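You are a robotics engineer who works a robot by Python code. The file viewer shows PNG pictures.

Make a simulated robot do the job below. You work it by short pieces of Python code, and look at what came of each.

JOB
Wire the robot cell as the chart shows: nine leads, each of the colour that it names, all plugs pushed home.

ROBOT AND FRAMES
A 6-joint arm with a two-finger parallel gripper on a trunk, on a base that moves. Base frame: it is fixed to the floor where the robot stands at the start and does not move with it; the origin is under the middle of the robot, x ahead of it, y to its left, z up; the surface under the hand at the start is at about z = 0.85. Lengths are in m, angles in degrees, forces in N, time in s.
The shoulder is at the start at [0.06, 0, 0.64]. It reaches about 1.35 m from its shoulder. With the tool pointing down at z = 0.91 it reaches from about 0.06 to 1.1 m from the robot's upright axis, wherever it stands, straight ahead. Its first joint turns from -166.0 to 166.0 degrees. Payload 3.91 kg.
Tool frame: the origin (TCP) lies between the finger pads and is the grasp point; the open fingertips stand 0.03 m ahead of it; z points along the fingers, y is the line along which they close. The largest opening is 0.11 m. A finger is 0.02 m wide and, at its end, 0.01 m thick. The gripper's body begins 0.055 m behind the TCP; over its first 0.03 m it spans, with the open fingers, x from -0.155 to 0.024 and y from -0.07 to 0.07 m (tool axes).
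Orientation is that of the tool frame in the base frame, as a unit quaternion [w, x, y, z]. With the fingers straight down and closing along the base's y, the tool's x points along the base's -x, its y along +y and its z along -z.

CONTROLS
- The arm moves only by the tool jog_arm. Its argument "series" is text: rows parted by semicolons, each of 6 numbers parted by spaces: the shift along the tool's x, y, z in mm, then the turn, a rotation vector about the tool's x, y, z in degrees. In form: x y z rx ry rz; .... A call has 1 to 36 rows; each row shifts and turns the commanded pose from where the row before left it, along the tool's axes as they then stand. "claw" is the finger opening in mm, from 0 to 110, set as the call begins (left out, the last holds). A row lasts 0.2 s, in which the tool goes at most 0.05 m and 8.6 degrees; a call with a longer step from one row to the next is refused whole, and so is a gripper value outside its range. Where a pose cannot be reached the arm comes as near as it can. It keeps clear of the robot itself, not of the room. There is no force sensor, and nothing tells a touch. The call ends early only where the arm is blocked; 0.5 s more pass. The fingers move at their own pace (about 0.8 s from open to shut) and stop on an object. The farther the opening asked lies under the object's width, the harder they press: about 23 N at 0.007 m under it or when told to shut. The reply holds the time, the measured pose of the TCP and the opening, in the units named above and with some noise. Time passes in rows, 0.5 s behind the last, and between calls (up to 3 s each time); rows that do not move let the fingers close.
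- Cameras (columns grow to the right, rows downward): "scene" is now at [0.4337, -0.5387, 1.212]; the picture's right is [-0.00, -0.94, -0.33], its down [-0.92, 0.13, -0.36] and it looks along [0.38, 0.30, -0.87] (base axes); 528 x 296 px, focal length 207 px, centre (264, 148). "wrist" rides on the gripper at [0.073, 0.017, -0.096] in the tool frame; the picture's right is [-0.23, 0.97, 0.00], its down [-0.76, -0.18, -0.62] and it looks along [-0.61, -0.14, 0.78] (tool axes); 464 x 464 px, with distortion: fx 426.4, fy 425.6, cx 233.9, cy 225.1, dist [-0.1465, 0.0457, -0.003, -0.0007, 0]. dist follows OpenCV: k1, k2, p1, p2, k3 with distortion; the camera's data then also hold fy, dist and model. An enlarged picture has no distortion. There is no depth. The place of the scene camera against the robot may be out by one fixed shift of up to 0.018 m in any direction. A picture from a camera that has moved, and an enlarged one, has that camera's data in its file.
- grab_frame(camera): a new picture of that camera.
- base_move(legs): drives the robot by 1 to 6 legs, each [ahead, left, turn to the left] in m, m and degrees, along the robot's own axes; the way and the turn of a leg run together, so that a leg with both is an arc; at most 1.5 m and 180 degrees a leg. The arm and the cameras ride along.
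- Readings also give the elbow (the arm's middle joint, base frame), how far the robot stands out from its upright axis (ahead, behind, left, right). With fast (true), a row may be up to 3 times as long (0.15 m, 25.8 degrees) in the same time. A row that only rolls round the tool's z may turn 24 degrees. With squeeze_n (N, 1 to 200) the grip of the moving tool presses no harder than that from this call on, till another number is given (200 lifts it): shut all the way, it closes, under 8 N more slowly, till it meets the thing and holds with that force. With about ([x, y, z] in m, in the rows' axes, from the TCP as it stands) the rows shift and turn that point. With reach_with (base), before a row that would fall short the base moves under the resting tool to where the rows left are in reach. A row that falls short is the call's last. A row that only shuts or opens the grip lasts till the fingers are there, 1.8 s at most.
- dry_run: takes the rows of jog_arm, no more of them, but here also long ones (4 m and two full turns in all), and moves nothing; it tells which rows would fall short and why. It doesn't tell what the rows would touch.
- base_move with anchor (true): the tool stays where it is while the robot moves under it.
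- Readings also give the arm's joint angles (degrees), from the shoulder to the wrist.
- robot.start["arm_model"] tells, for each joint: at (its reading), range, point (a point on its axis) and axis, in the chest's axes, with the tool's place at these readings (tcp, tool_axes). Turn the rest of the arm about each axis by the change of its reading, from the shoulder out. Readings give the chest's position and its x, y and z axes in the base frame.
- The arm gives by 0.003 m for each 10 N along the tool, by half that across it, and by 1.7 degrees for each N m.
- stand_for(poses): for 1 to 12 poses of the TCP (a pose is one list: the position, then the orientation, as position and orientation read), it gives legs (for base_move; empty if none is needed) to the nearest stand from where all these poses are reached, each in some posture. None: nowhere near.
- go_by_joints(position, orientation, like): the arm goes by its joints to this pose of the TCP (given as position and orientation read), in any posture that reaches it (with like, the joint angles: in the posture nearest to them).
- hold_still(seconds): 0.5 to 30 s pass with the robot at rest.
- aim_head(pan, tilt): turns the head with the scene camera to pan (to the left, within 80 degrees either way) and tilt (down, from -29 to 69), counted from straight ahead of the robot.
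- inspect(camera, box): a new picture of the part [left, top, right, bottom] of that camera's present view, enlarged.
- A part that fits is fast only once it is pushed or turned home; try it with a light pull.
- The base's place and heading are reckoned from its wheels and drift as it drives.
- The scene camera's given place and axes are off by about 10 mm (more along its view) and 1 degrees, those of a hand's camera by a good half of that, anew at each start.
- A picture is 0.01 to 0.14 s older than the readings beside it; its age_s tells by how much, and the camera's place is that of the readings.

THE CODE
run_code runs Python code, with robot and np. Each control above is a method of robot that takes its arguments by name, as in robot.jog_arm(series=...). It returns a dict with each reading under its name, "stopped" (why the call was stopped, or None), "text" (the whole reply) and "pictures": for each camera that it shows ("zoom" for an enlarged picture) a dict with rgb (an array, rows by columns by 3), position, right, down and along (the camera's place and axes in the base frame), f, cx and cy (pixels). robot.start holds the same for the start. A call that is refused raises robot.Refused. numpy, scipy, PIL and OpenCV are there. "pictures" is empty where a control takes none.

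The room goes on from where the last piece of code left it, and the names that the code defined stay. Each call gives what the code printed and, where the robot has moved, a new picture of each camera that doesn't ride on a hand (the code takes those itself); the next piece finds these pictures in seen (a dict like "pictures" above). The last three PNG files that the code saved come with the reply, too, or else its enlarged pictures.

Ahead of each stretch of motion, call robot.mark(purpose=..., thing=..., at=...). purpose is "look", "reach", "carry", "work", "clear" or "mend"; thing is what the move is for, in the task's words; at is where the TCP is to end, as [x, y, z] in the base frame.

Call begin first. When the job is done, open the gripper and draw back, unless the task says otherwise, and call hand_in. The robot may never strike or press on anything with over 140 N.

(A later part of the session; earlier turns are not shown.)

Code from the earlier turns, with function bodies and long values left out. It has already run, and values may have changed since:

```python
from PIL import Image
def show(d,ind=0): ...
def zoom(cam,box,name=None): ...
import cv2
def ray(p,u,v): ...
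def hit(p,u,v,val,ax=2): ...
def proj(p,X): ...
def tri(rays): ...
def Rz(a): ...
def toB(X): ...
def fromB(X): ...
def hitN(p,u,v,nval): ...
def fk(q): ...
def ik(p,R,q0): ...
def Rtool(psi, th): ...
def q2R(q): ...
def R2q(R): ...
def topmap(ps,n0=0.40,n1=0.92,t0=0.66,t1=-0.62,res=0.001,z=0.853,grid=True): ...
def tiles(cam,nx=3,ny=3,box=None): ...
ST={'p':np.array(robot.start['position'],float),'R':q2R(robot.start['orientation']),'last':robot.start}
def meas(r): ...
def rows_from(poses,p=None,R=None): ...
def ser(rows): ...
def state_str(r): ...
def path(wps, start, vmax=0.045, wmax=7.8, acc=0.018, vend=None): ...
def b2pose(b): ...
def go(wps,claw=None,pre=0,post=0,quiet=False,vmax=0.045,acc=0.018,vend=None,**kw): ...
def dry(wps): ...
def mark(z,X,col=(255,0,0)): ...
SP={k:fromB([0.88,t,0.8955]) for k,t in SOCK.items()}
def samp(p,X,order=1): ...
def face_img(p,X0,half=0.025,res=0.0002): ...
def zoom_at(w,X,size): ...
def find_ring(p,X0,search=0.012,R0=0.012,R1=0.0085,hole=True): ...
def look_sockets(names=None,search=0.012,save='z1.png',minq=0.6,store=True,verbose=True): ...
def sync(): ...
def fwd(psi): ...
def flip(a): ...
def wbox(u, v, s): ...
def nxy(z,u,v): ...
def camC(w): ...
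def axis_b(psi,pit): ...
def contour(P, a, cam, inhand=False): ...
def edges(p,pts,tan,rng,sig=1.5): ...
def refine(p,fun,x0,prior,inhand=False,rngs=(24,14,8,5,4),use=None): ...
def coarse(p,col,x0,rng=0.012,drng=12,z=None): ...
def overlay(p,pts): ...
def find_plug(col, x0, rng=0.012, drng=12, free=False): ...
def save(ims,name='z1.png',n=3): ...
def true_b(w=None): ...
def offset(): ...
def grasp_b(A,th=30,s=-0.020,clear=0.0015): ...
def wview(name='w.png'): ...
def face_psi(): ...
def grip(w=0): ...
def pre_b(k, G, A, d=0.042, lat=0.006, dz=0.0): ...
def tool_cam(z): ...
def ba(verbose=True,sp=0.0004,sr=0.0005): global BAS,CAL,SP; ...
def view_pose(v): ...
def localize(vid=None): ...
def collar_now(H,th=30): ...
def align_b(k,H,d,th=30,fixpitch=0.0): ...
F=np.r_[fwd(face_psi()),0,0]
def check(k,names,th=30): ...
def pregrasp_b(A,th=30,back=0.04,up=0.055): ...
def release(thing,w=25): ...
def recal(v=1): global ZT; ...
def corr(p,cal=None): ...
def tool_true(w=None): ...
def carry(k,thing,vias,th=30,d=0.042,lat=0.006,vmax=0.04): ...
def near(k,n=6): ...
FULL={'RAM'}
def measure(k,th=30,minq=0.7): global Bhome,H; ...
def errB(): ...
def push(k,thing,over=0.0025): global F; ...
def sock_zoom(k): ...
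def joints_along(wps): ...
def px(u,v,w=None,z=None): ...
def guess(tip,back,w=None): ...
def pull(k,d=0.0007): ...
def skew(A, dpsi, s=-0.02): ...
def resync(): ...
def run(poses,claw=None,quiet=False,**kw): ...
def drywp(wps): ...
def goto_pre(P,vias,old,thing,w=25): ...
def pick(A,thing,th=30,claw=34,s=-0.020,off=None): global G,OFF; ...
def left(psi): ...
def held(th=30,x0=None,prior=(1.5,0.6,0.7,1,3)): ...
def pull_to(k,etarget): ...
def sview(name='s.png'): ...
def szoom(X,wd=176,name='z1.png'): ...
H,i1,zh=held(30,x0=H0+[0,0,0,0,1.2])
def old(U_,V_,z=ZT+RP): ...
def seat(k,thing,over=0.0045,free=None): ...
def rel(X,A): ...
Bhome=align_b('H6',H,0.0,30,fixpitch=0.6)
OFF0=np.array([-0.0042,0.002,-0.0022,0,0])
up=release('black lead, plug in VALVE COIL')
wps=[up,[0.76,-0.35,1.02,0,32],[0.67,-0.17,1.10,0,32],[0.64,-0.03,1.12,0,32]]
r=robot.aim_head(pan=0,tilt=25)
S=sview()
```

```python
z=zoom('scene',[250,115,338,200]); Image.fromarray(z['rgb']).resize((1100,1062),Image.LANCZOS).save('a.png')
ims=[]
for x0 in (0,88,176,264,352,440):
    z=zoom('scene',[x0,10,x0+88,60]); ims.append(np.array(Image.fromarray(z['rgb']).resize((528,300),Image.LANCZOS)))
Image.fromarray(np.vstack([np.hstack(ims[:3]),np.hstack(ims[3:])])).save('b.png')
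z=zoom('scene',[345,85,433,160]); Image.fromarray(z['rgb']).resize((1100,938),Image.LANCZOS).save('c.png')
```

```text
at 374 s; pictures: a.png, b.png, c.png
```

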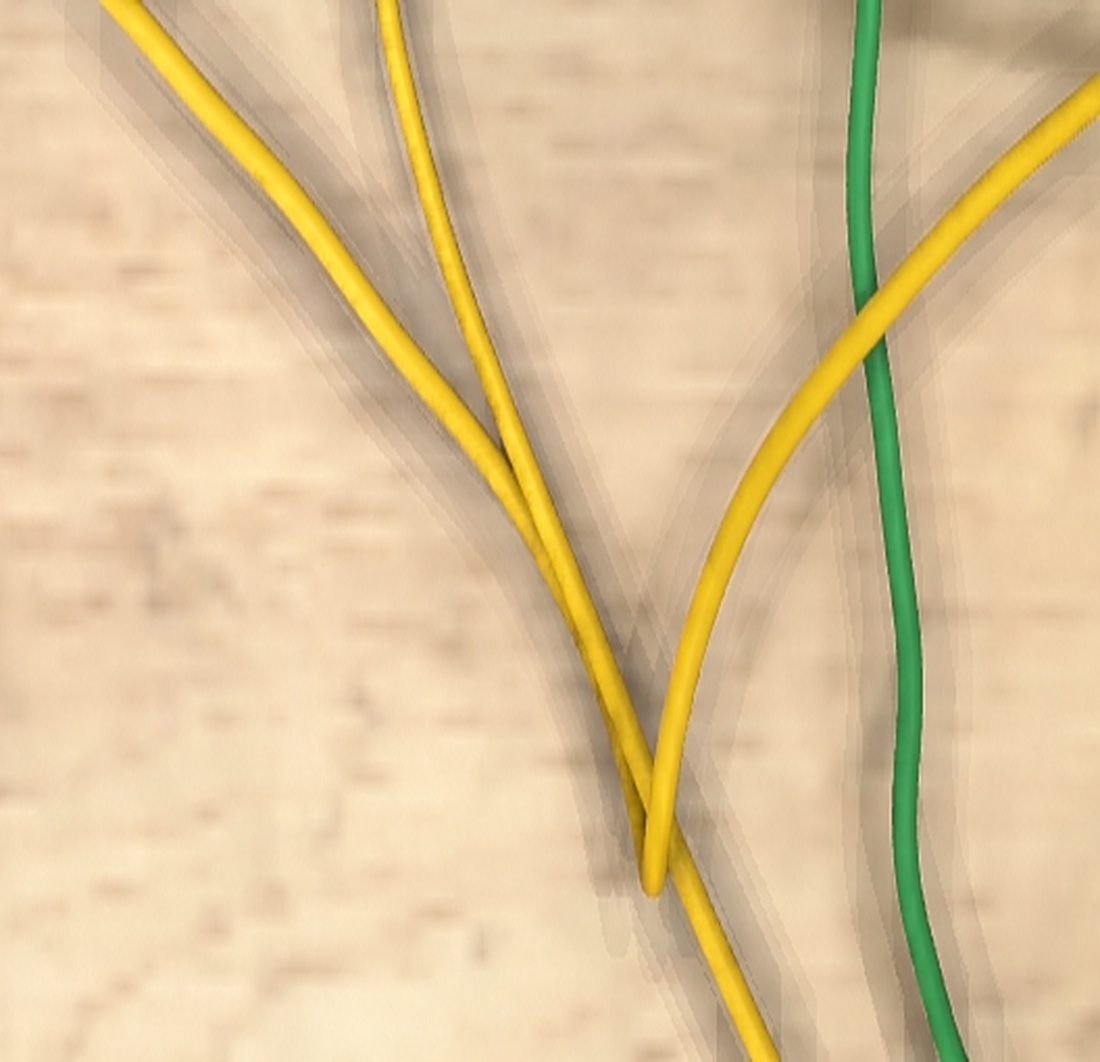

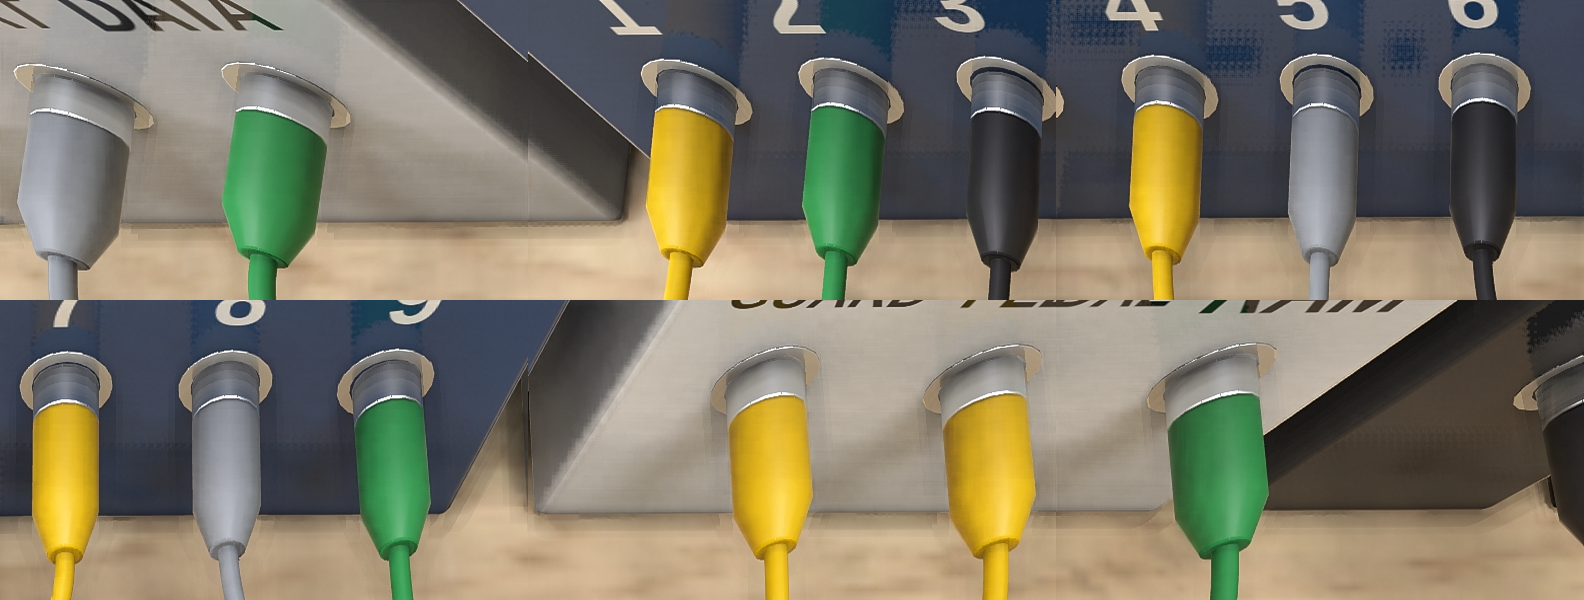

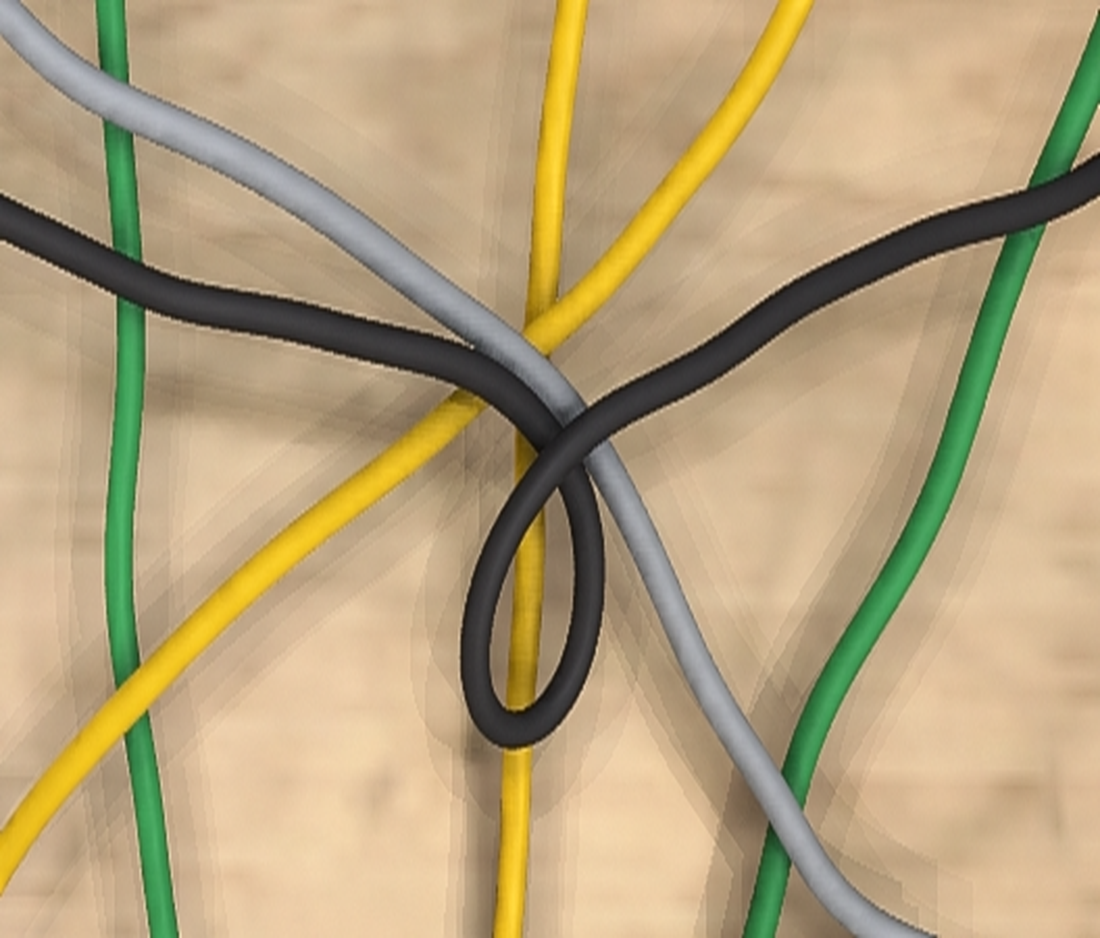

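```python
W=corr(robot.grab_frame(camera='wrist')['pictures']['wrist'])
S=robot.grab_frame(camera='scene')['pictures']['scene']
print('wrist',toB(np.array(W['position'])),'scene',toB(np.array(S['position'])))
ks=['H1','H2','H3','H4','H5','H6','H7']
ZW={};ZS={}
row1=[];row2=[]
for k in ks:
    X=SP[k]+fromB(np.array([-0.012,0,0]))-fromB(np.zeros(3))
    z=zoom_at(W,X,44); ZW[k]=z; row1.append(np.array(Image.fromarray(flip(z['rgb'])).resize((460,460),Image.LANCZOS))[:,115:345])
    u,v=proj(S,X)[0]; 
    z=zoom('scene',[int(u-44),max(0,int(v-25)),int(u-44)+88,max(0,int(v-25))+50]); ZS[k]=z
    row2.append(np.array(Image.fromarray(z['rgb']).resize((1056,600),Image.LANCZOS))[:,413:643])
Image.fromarray(np.vstack([np.hstack(row1),np.hstack(row2)])).save('a.png')
print(ZW['H3']['rgb'].shape,ZW['H3']['f'],ZS['H3']['rgb'].shape,ZS['H3']['f'])
```

```text
wrist [ 0.5166 -0.0108  1.1646] scene [ 0.6805 -0.0265  1.1571]
(464, 464, 3) 4034.9 (296, 528, 3) 1226.8
at 374 s; pictures: a.png
```

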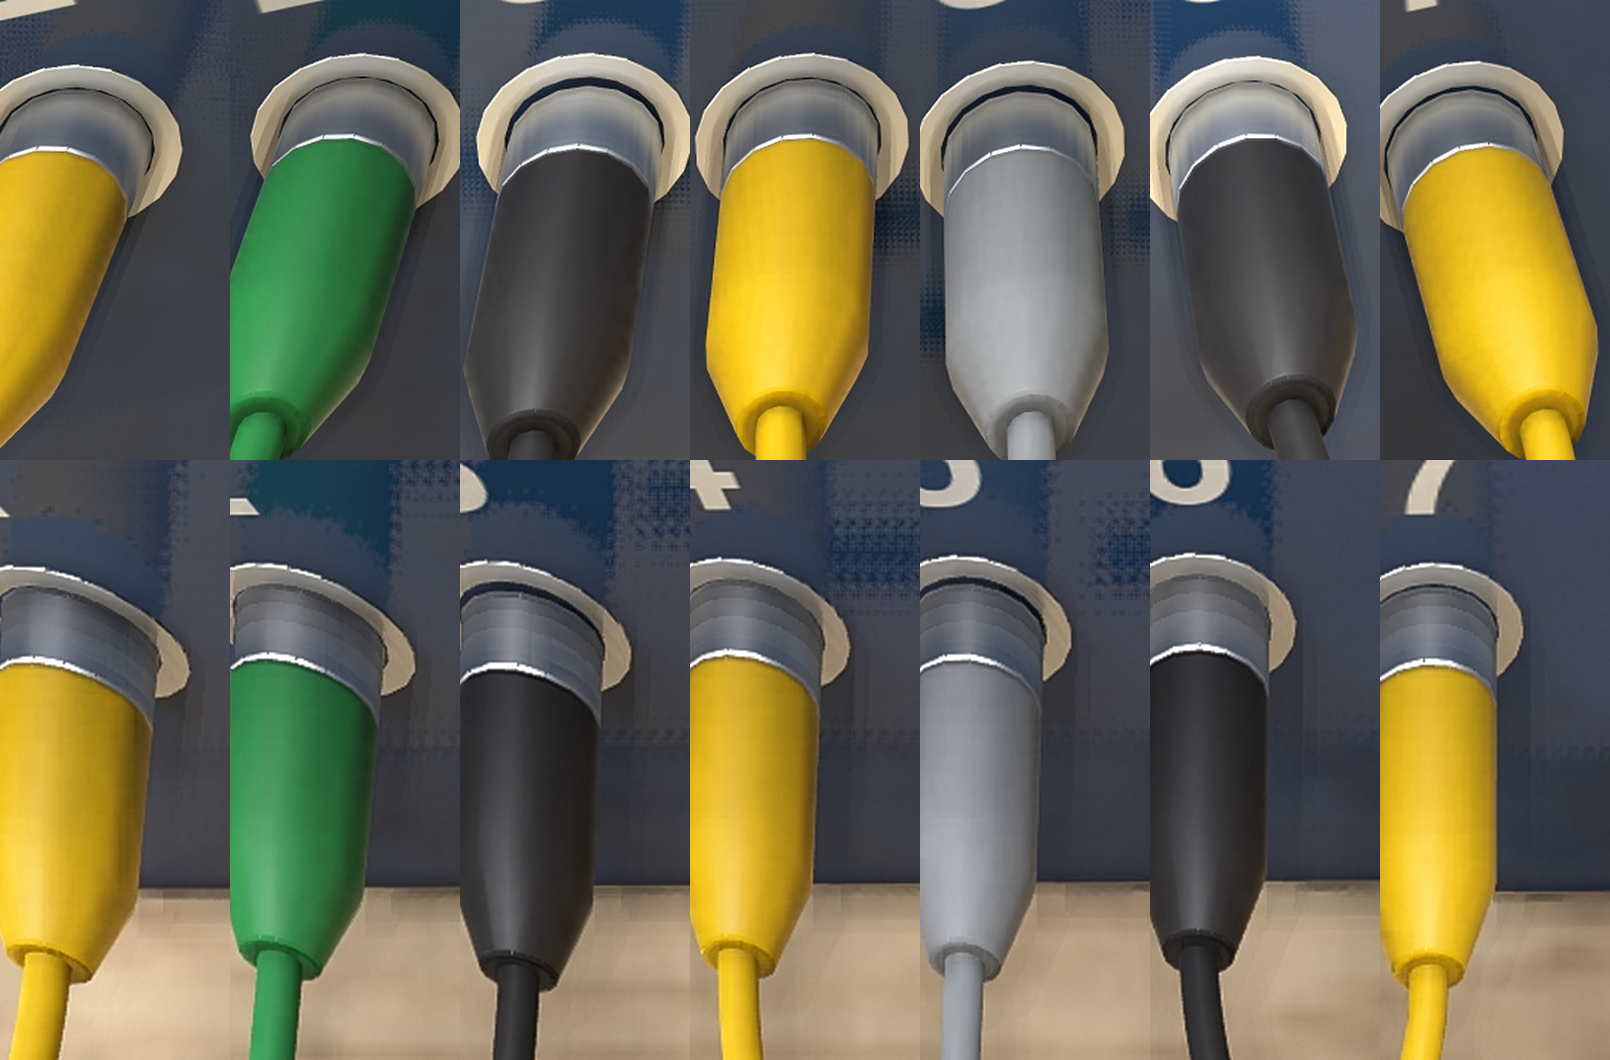

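```python
def rect(z,k,view):
    # resample onto the vertical plane through the plug axis' top line: columns t, rows n
    c=toB(SP[k]); ts=np.linspace(0.016,-0.016,480); ns=np.linspace(0.012,-0.048,900)
    T,N=np.meshgrid(ts,ns); P=np.stack([c[0]+N,c[1]+T,c[2]+0.0065+0*T],-1).reshape(-1,3)
    Pb=np.array([fromB(p) for p in P[[0,479,-480,-1]]]); uv=proj(z,Pb).astype(np.float32)
    M=cv2.getPerspectiveTransform(np.float32([[0,0],[479,0],[0,899],[479,899]]),uv)
    return cv2.warpPerspective(z['rgb'],M,(480,900),flags=cv2.INTER_CUBIC|cv2.WARP_INVERSE_MAP)
import cv2
r1=[];r2=[]
for k in ['H2','H3','H4','H5','H6']:
    X=SP[k]+fromB(np.array([-0.003,0,0]))-fromB(np.zeros(3))
    z=zoom_at(W,X,30); r1.append(np.array(Image.fromarray(flip(z['rgb'])).resize((464,464),Image.LANCZOS))[30:330,70:390]); print(k,z['f'])
    z=ZS[k]; a=np.array(Image.fromarray(z['rgb']).resize((1584,888),Image.LANCZOS)); 
    r2.append(a[110:410,560:880])
Image.fromarray(np.vstack([np.hstack(r1),np.hstack(r2)])).save('a.png')
```

```text
H2 5776.6
H3 5968.5
H4 5985.1
H5 5985.1
H6 5985.1
at 374 s; pictures: a.png
```

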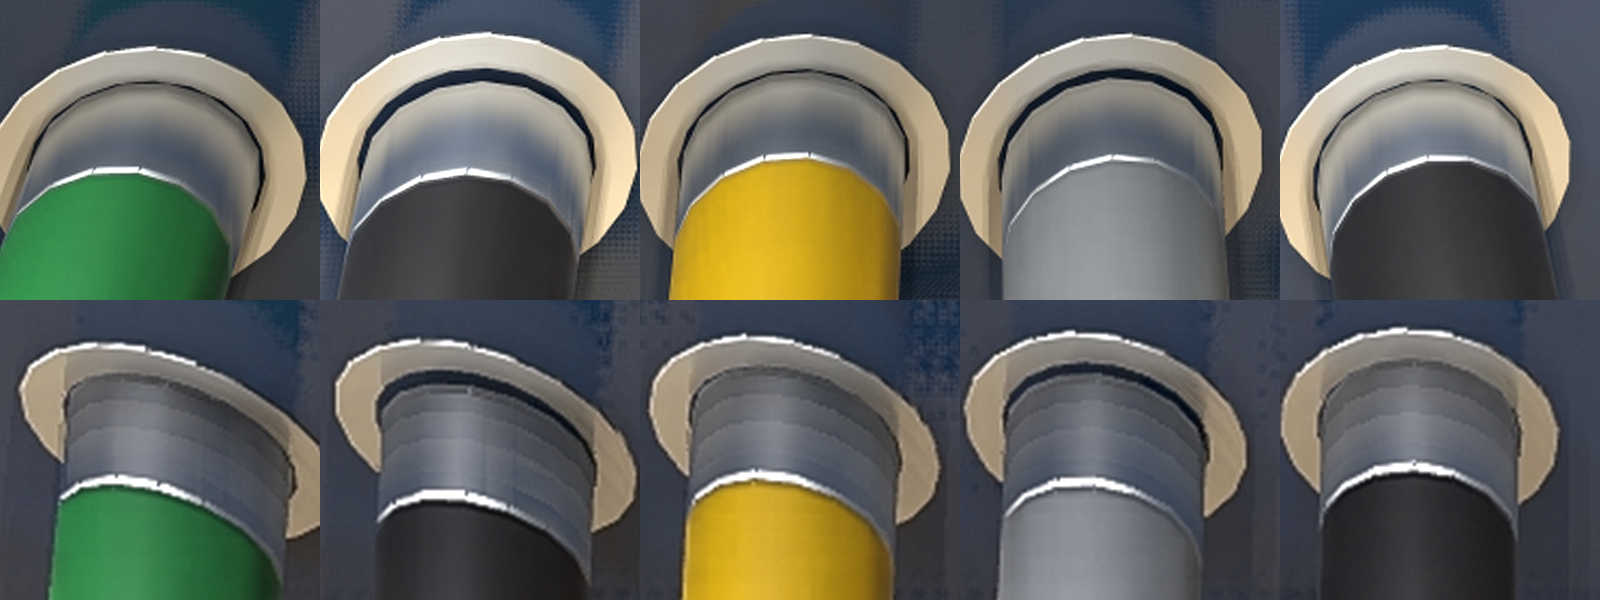

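```python
from scipy.ndimage import map_coordinates, gaussian_filter1d
def prof(z,k,dt):
    c=toB(SP[k]); ns=np.arange(0.014,-0.050,-0.00005)
    P=np.array([fromB(np.array([c[0]+n,c[1]+dt,c[2]+0.0065])) for n in ns]); uv=proj(z,P)
    g=z['rgb'].astype(float)
    return ns,np.stack([map_coordinates(g[...,i],[uv[:,1],uv[:,0]],order=1,cval=0) for i in range(3)],-1)
def strip(z,k):
    dts=np.arange(0.014,-0.014,-0.0001); c=toB(SP[k]); ns=np.arange(0.016,-0.050,-0.0001)
    T,N=np.meshgrid(dts,ns); o=fromB(np.zeros(3)); A=np.stack([fromB(e)-o for e in np.eye(3)],1)
    P=np.stack([c[0]+N,c[1]+T,c[2]+0.0065+0*T],-1).reshape(-1,3)@A.T+o
    uv=proj(z,P).reshape(len(ns),len(dts),2).astype(np.float32)
    return cv2.remap(z['rgb'],uv[...,0],uv[...,1],cv2.INTER_CUBIC)
rows=[[],[]]; STR={}
for k in ['H2','H3','H4','H5','H6']:
    X=SP[k]+fromB(np.array([-0.014,0,0]))-fromB(np.zeros(3))
    zw=zoom_at(W,X,52)
    for i,z in enumerate((zw,ZS[k])):
        s=strip(z,k); STR[k,i]=s; rows[i].append(s)
Image.fromarray(np.vstack([np.hstack(rows[0]),np.hstack(rows[1])])).save('a.png')
from scipy.signal import find_peaks
for i in (0,1):
    for k in ['H2','H3','H4','H5','H6']:
        s=STR[k,i].astype(float).mean(-1)
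        # top of ring = smallest row with bright pixels
        m=s[:260]>170; r0=np.argmax(m.sum(1)>12); cols=np.where(m[r0+1])[0]; c0=int(cols.mean())
        p=s[:,c0-6:c0+7].mean(1); d=np.gradient(gaussian_filter1d(p,1))
        pk=find_peaks(np.abs(d[:330]),height=4)[0]
        print(i,k,c0,[(int(j),int(d[j])) for j in pk])
```

```text
0 H2 117 [(44, 42), (49, -16), (85, -16), (89, 10), (172, 32), (178, -38)]
0 H3 122 [(49, 39), (55, -6), (73, -4), (91, -32), (106, 22), (193, 18), (202, -27)]
0 H4 125 [(54, 45), (59, -17), (94, -22), (98, 17), (181, 30), (188, -26), (193, 4)]
0 H5 126 [(58, 49), (63, -19), (98, -23), (109, 30), (114, -6), (192, 38), (198, -37), (203, 6)]
0 H6 129 [(63, 38), (69, -10), (102, -18), (106, 12), (113, 4), (188, 25), (194, -40)]
1 H2 19 [(6, 41), (9, -6), (21, 5), (25, -42), (89, 26), (97, -9), (162, -5), (170, -7)]
1 H3 29 [(22, -31), (86, 37), (90, -20), (117, -10), (125, -7), (189, -8), (218, 10), (225, -9)]
1 H4 36 [(23, -26), (83, 43), (88, -31), (109, -8), (196, 26), (201, -23)]
1 H5 42 [(1, 11), (22, -36), (76, -4), (81, 48), (86, -28), (107, -21), (116, 14), (199, 35), (205, -39), (210, 8)]
1 H6 49 [(2, 39), (5, -7), (17, 4), (21, -41), (79, 46), (84, -31), (106, -12), (112, 4), (127, 4), (188, 36), (195, -56), (201, 7)]
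at 374 s; pictures: a.png
```

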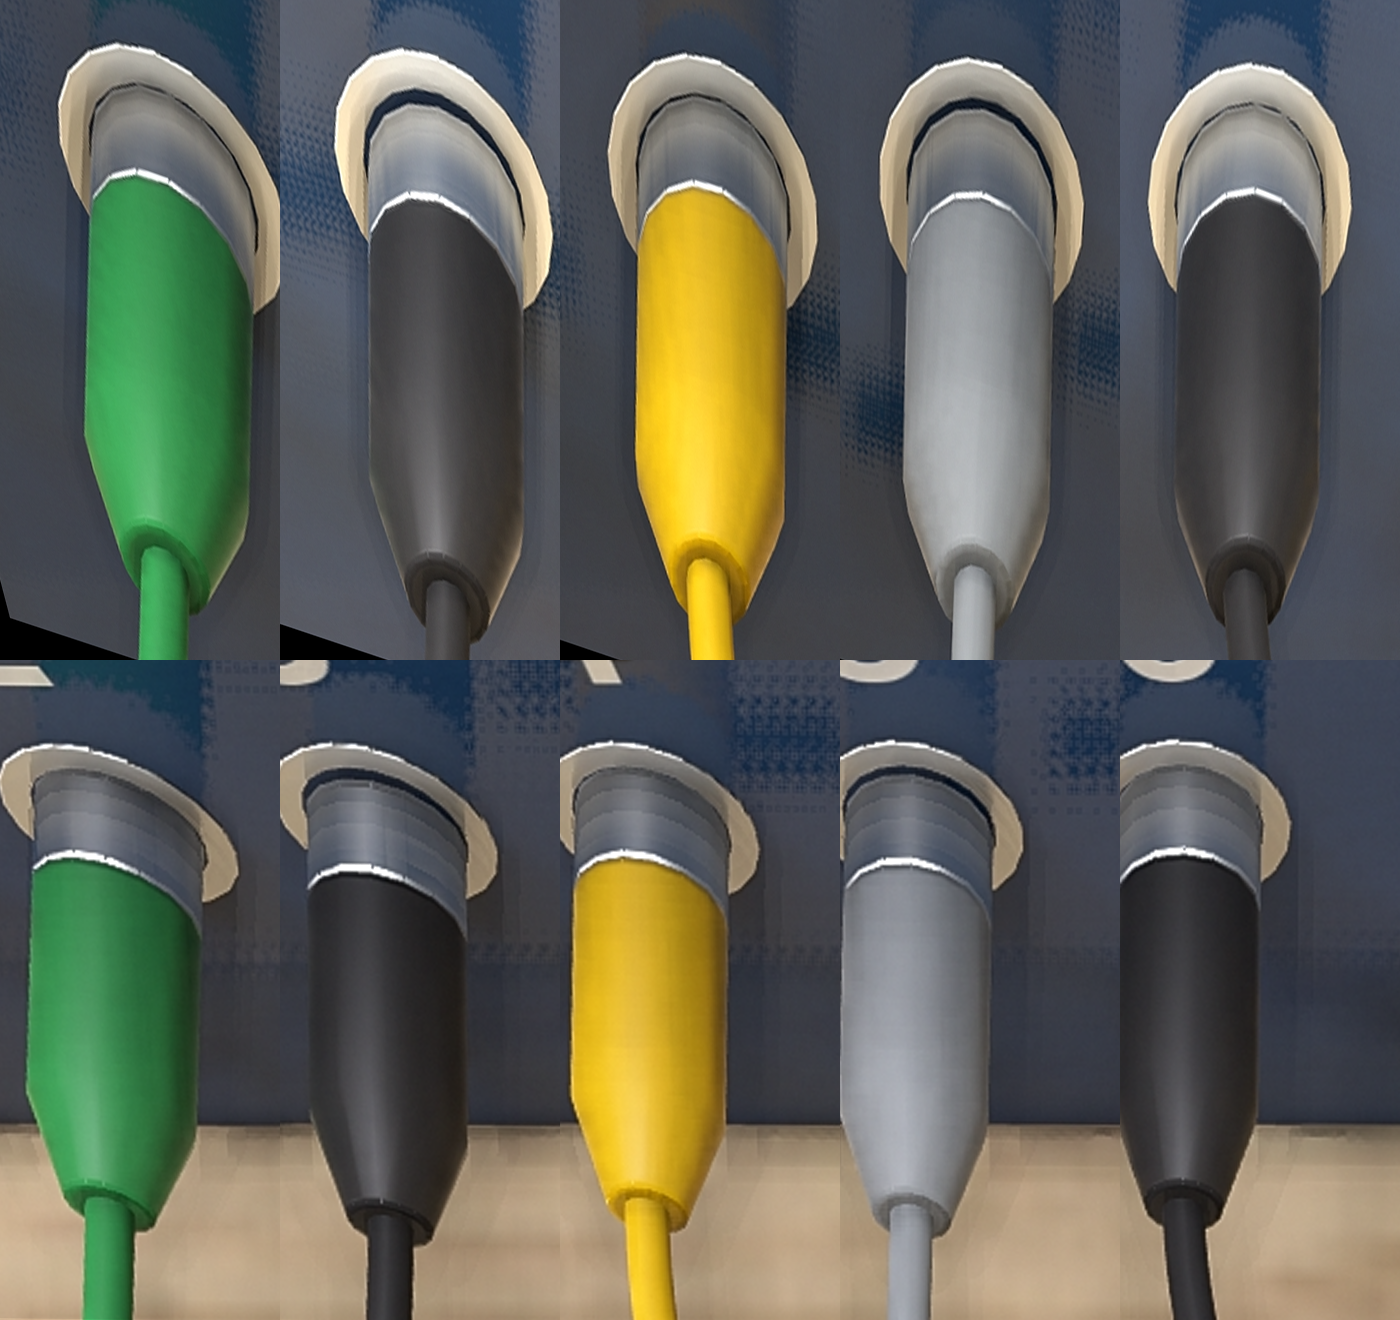

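```python
r=robot.aim_head(pan=0,tilt=-3); ST['last']=r; print(r['stopped'])
S2=sview(); print(toB(np.array(S2['position'])),toB(np.array(S2['along'])))
print({k:np.round(proj(S2,SP[k])[0]) for k in SP})
```

```text
None
[ 0.7322 -0.027   1.1896] [ 0.5709 -0.0002 -0.821 ]
{'POWER': array([-17., 181.]), 'STOP': array([ 14., 181.]), 'START': array([ 45., 181.]), 'DATA': array([ 76., 181.]), 'GUARD': array([379., 180.]), 'PEDAL': array([411., 180.]), 'RAM': array([442., 180.]), 'COIL': array([496., 180.]), 'LAMP': array([552., 179.]), 'H1': array([138., 181.]), 'H2': array([161., 181.]), 'H3': array([185., 181.]), 'H4': array([208., 181.]), 'H5': array([231., 181.]), 'H6': array([255., 180.]), 'H7': array([278., 180.]), 'H8': array([302., 180.]), 'H9': array([325., 180.])}
at 376 s; pictures: scene, s.png
```

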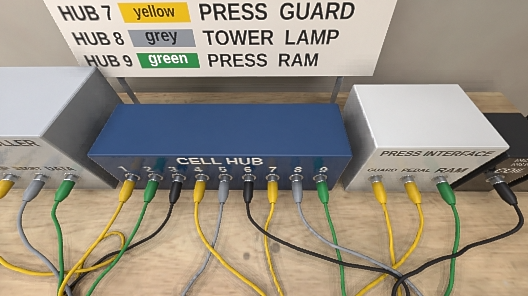

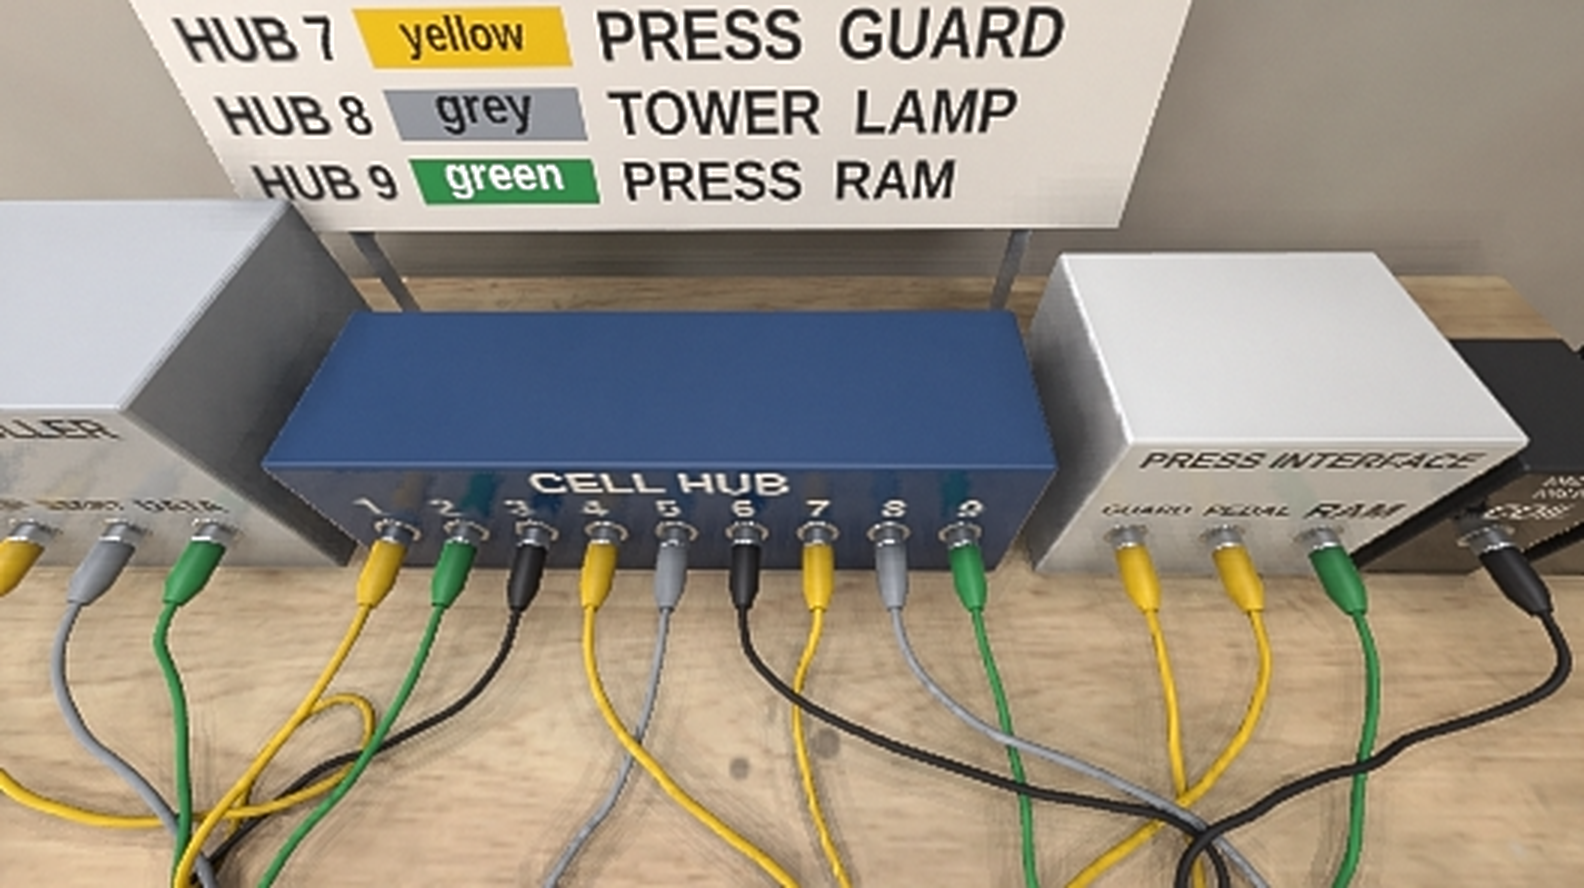

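```python
def strip2(z,k,dt0=0,w=0.016,n0=0.02,n1=-0.05):
    dts=np.arange(w,-w,-0.0001)+dt0; c=toB(SP[k]); ns=np.arange(n0,n1,-0.0001)
    T,N=np.meshgrid(dts,ns); o=fromB(np.zeros(3)); A=np.stack([fromB(e)-o for e in np.eye(3)],1)
    P=np.stack([c[0]+N,c[1]+T,c[2]+0.0065+0*T],-1).reshape(-1,3)@A.T+o
    uv=proj(z,P).reshape(len(ns),len(dts),2).astype(np.float32)
    return cv2.remap(z['rgb'],uv[...,0],uv[...,1],cv2.INTER_CUBIC)
ks=['STOP','START','DATA','H1','H2','H3','H4','H5','H6','H7','H8','H9','GUARD','PEDAL','RAM','COIL']; out=[]; Z2={}
for k in ks:
    u,v=proj(S2,SP[k])[0]; x0=int(np.clip(u-44,0,440)); y0=int(v-20)
    z=zoom('scene',[x0,y0,x0+88,y0+50]); Z2[k]=z
    s=strip2(z,k,dt0=0.006+0.012*(toB(SP[k])[1]<-0.15)*(-0.6),w=0.019,n0=0.016,n1=-0.022).copy(); cv2.putText(s,k,(5,25),0,0.8,(255,0,0),2); out.append(s)
Image.fromarray(np.vstack([np.hstack(out[i:i+4]) for i in range(0,16,4)])).save('a.png')
```

```text
at 376 s; pictures: a.png
```

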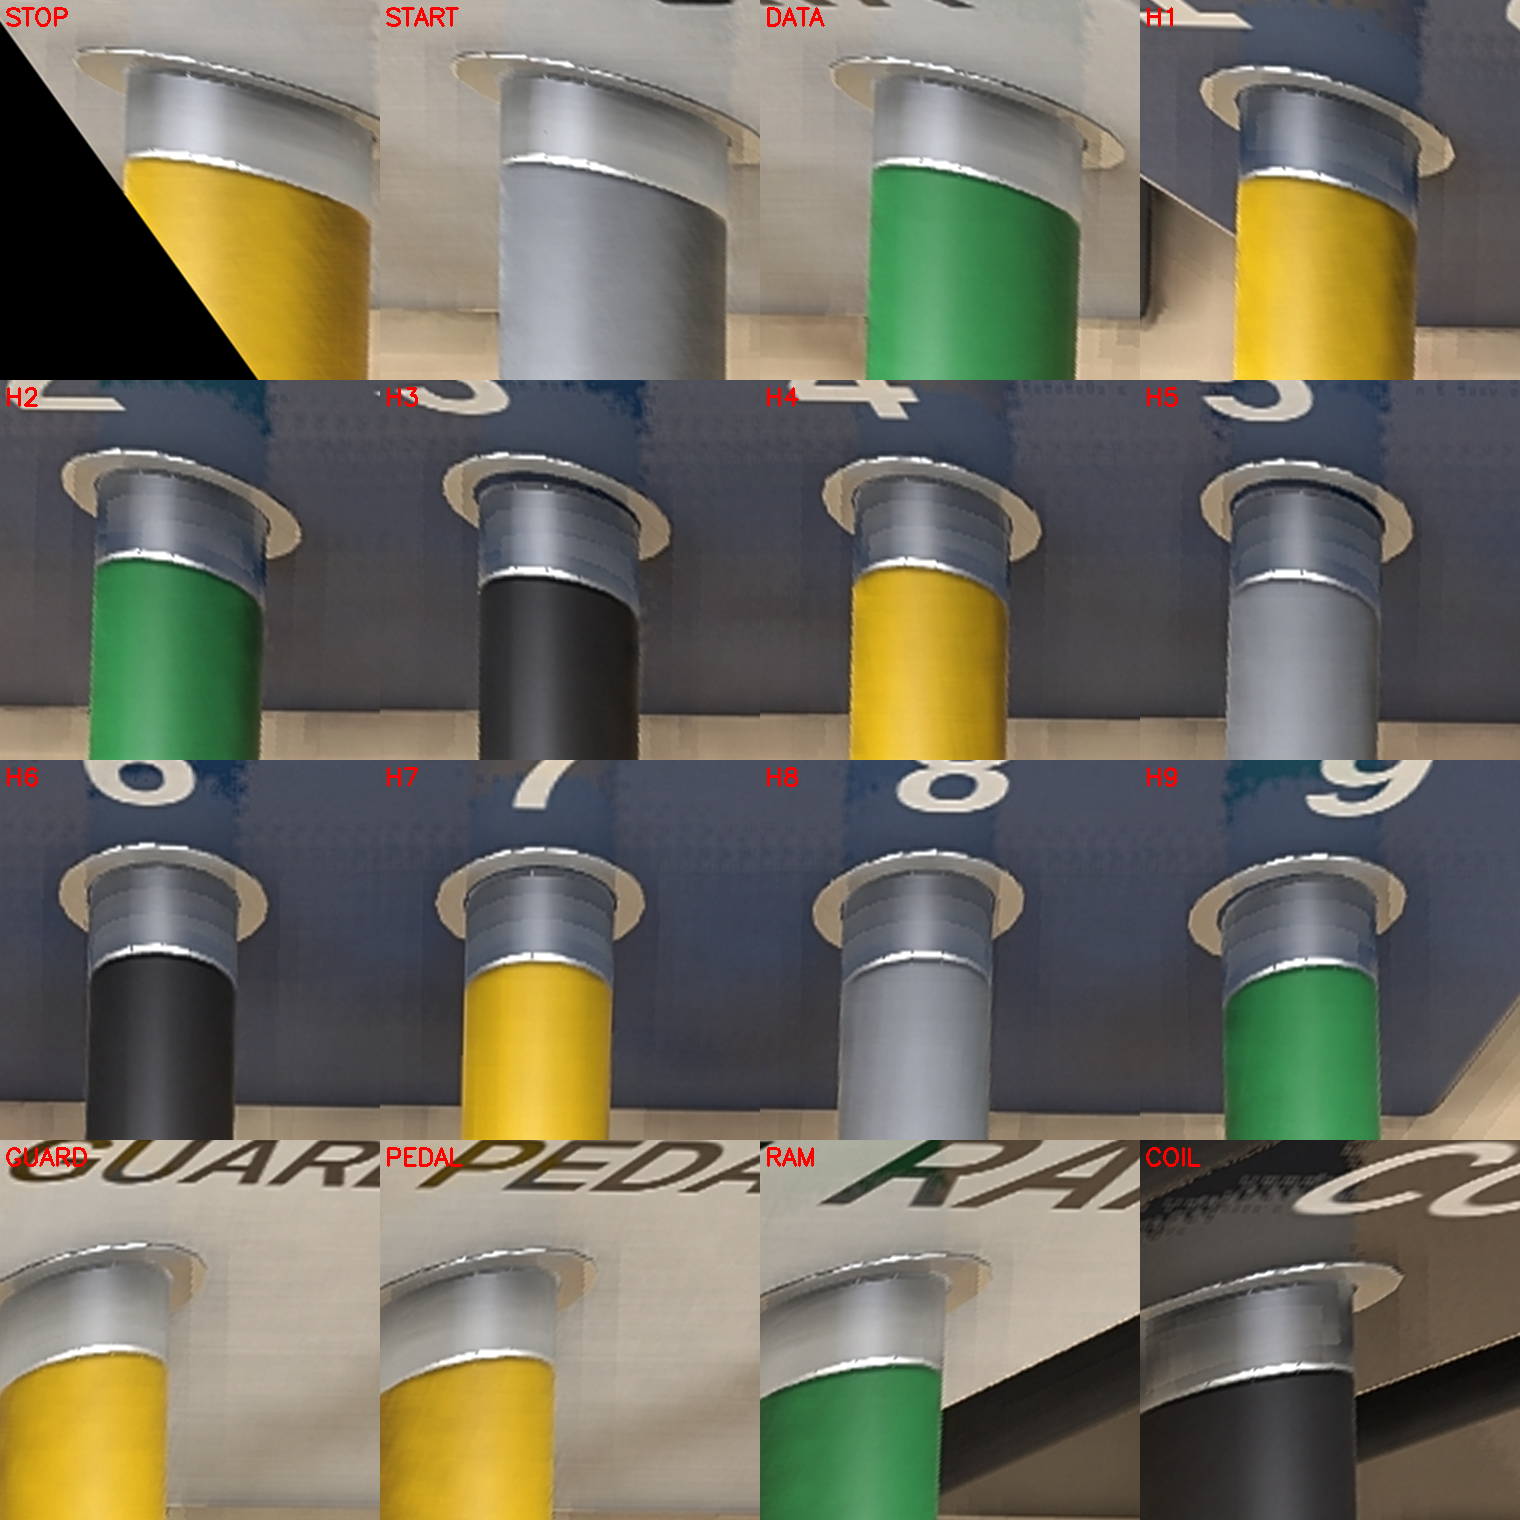

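```python
print('H',H,'Bhome',Bhome,'F',F,'OFF0',OFF0, {k:np.round(toB(SP[k]),4) for k in ('H3','H5','COIL')})
```

```text
H [ 34.113    0.5056 -26.9921   0.8161  -0.3223] Bhome [ 0.8428 -0.3834  0.9295 -0.7202 32.    ] F [ 1.     -0.0061  0.      0.      0.    ] OFF0 [-0.0042  0.002  -0.0022  0.      0.    ] {'H3': array([0.8737, 0.0955, 0.8998]), 'H5': array([0.8733, 0.0235, 0.8998]), 'COIL': array([ 0.8708, -0.3818,  0.8997])}
at 376 s; pictures: none, as the robot has not moved
```

```python
TH='grey lead, plug in HUB 5'
Bpre=np.array([0.829,0.0205,0.9595,-0.35,32])
robot.mark(purpose='mend',thing=TH,at=list(fromB(Bpre[:3])))
r=robot.aim_head(pan=80,tilt=-10); ST['last']=r
Sp=robot.grab_frame(camera='scene')['pictures']['scene']
u,v=proj(Sp,SP['POWER'])[0]; zp=zoom('scene',[int(u-44),int(v-25),int(u+44),int(v+25)])
wps=[[0.77,0.012,1.03,-0.35,32],Bpre]
print(drywp(wps))
go(wps,post=1)
H0=np.array([34.0,0.4,-27.0,0,0])
o=look_sockets(search=0.005,names=near('H5'),minq=0.7,save='z2.png')
Bhome=align_b('H5',H0,0.0009,32); print(Bhome)
Image.fromarray(zp['rgb']).resize((1056,600),Image.LANCZOS).save('a.png'); wview()
```

```text
every row is in reach
t=380.1 B=[0.8269 0.025  0.9591] psi=-0.47 th=31.71 roll=0.35 err(mm)=[-2.1  4.5 -0.4] rot=[ 0.35  0.29 -0.12] w=0.0243 q=[20.8, 6.8, 0.0, 97.1, 0.0, 44.2, 0.8] stop=None
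H3 [-0.3   0.11] 10.39 7.77 0.67 dep 0.183
H4 [-3.78 -6.77] 12.6 6.96 0.19 dep 0.188
H5 [-0.17  0.11] 10.42 7.78 0.63 dep 0.193
H6 [-0.47 -0.74] 10.96 8.39 0.44 dep 0.197
H7 [1.81 2.08] 12.12 9.46 0.26 dep 0.202
H8 [-0.05  0.07] 10.53 7.9 0.51 dep 0.207
localize 0 shift [0. 0. 0.] res None
collar-socket mm [-12.39   1.12  31.85] yaw -0.13 pitch -0.33
[ 0.8405  0.0192  0.9277 -0.2208 32.    ]
at 380 s; pictures: scene, z2.png, a.png, w.png
```

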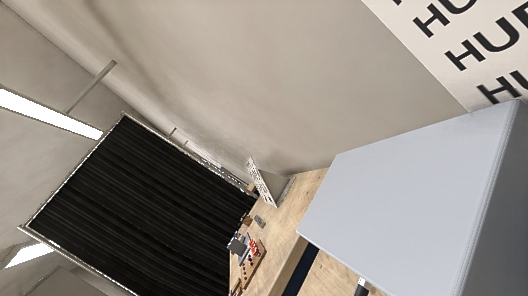

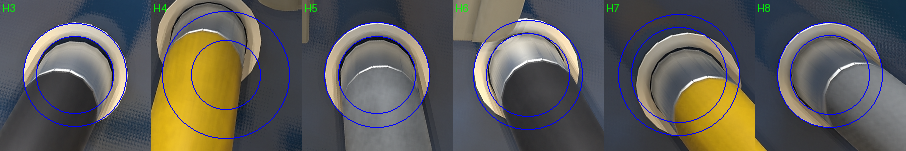

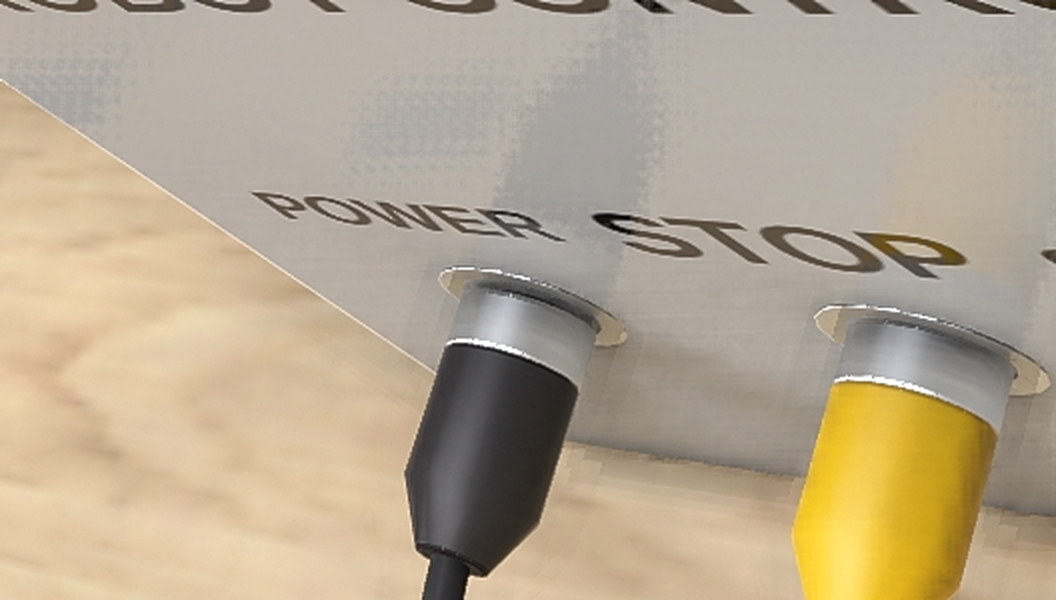

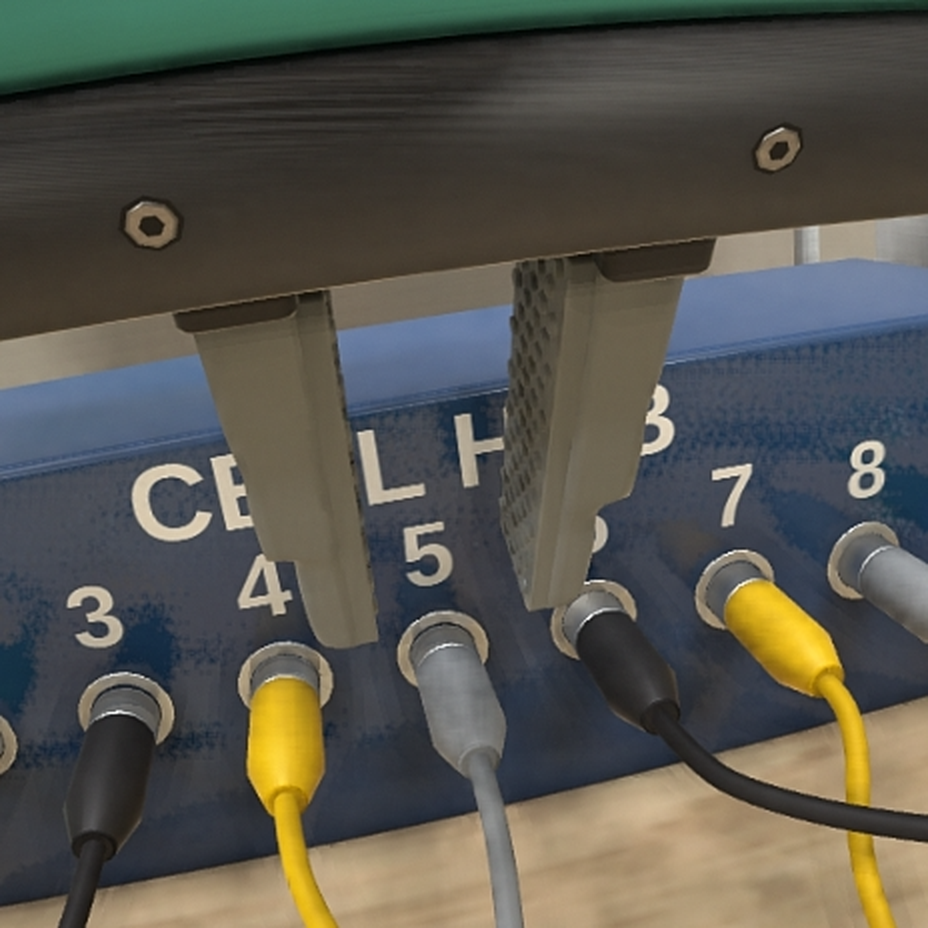

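```python
out=[strip2(zp,k,dt0=0.004,w=0.03,n0=0.02,n1=-0.045) for k in ('POWER','STOP')]
Image.fromarray(np.hstack(out)).save('a.png')
print(toB(np.array(zp['position'])))
```

```text
[0.6922 0.0879 1.2841]
at 380 s; pictures: a.png
```

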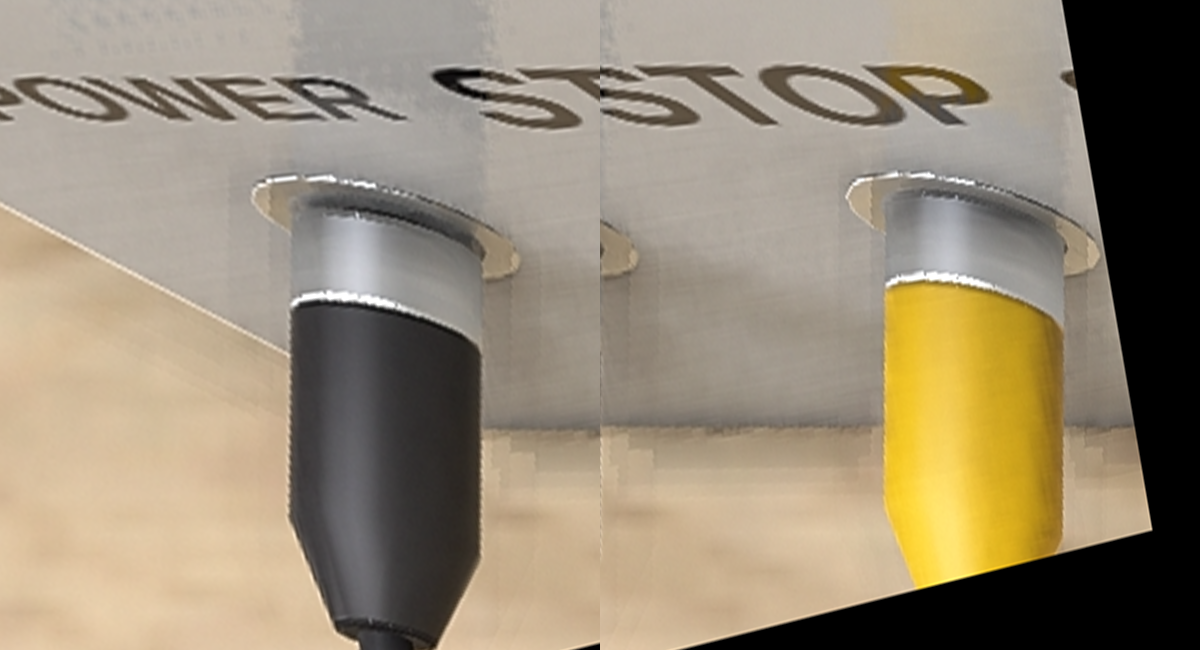

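```python
robot.mark(purpose='mend',thing=TH,at=list(fromB(Bhome[:3])))
go([Bhome],vmax=0.02,acc=0.01,post=1)
o=look_sockets(search=0.003,names=['H3','H7','H8'],minq=0.9,save='z2.png')
print(align_b('H5',H0,0.0009,32)-ST['b'])
save([sock_zoom('H5'),flip(robot.grab_frame(camera='wrist')['pictures']['wrist']['rgb'])],'z3.png')
```

```text
t=381.4 B=[0.8381 0.0213 0.9276] psi=-0.51 th=31.63 roll=0.22 err(mm)=[-2.3  2.  -0.1] rot=[ 0.22  0.37 -0.28] w=0.0243 q=[21.0, 8.4, 0.0, 98.4, 0.2, 41.2, 0.4] stop=None
H7 [-0.2  -0.11] 10.46 7.84 0.66 dep 0.181
localize 0 shift [0. 0. 0.] res None
collar-socket mm [-1.3  -1.9   0.92] yaw -0.05 pitch -0.19
[ 0.0004  0.0019 -0.0009  0.0474  0.    ]
at 381 s; pictures: scene, z2.png, z3.png
```

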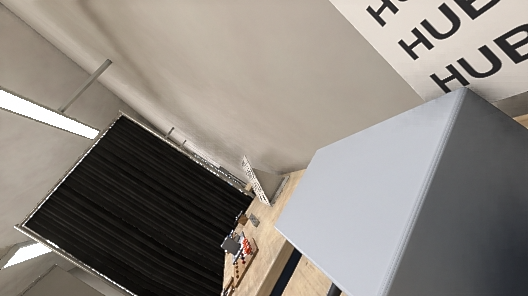

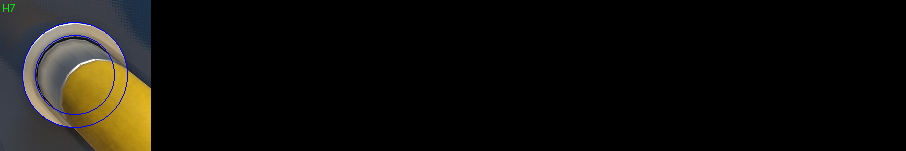

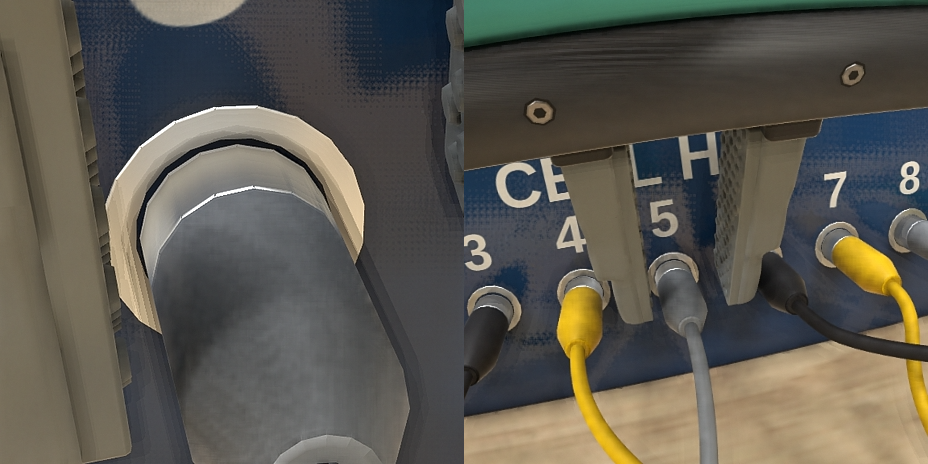

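```python
Bhome=align_b('H5',H0,0.0009,32)
robot.mark(purpose='work',thing=TH,at=list(fromB(Bhome[:3])))
go([Bhome],quiet=True); free=errB()[0]; print(errB(),align_b('H5',H0,0.0009,32)-ST['b'])
z00=sock_zoom('H5')
grip(); z0=sock_zoom('H5')
F=np.r_[fwd(face_psi()),0,0]
go([ST['b']+0.0062*F],vmax=0.004,acc=0.004,post=1); print('give',free-errB()[0])
z1=sock_zoom('H5'); save([z00,z0,z1],'z3.png')
```

```text
localize 0 shift [0. 0. 0.] res None
collar-socket mm [-1.3  -1.9   0.92] yaw -0.05 pitch -0.19
localize 0 shift [0. 0. 0.] res None
collar-socket mm [-1.3  -1.9   0.92] yaw -0.05 pitch -0.19
[-2.4238  2.1276 -0.6295] [ 0.0004  0.0019 -0.0009  0.0474  0.    ]
t=382.6 B=[0.8385 0.0232 0.9262] psi=-0.48 th=31.61 roll=0.33 err(mm)=[-2.4  2.1 -0.5] rot=[ 0.33  0.39 -0.3 ] w=0.0137 q=[20.9, 8.6, 0.0, 98.3, 0.1, 41.3, 0.5] stop=None
t=383.5 B=[0.8403 0.0234 0.9281] psi=-0.41 th=30.85 roll=0.41 err(mm)=[-6.8  2.3  1.4] rot=[ 0.42  1.15 -0.23] w=0.0137 q=[20.9, 9.0, 0.0, 97.7, 0.2, 42.2, 0.5] stop=None
give 4.340254615053625
at 384 s; pictures: scene, z3.png
```

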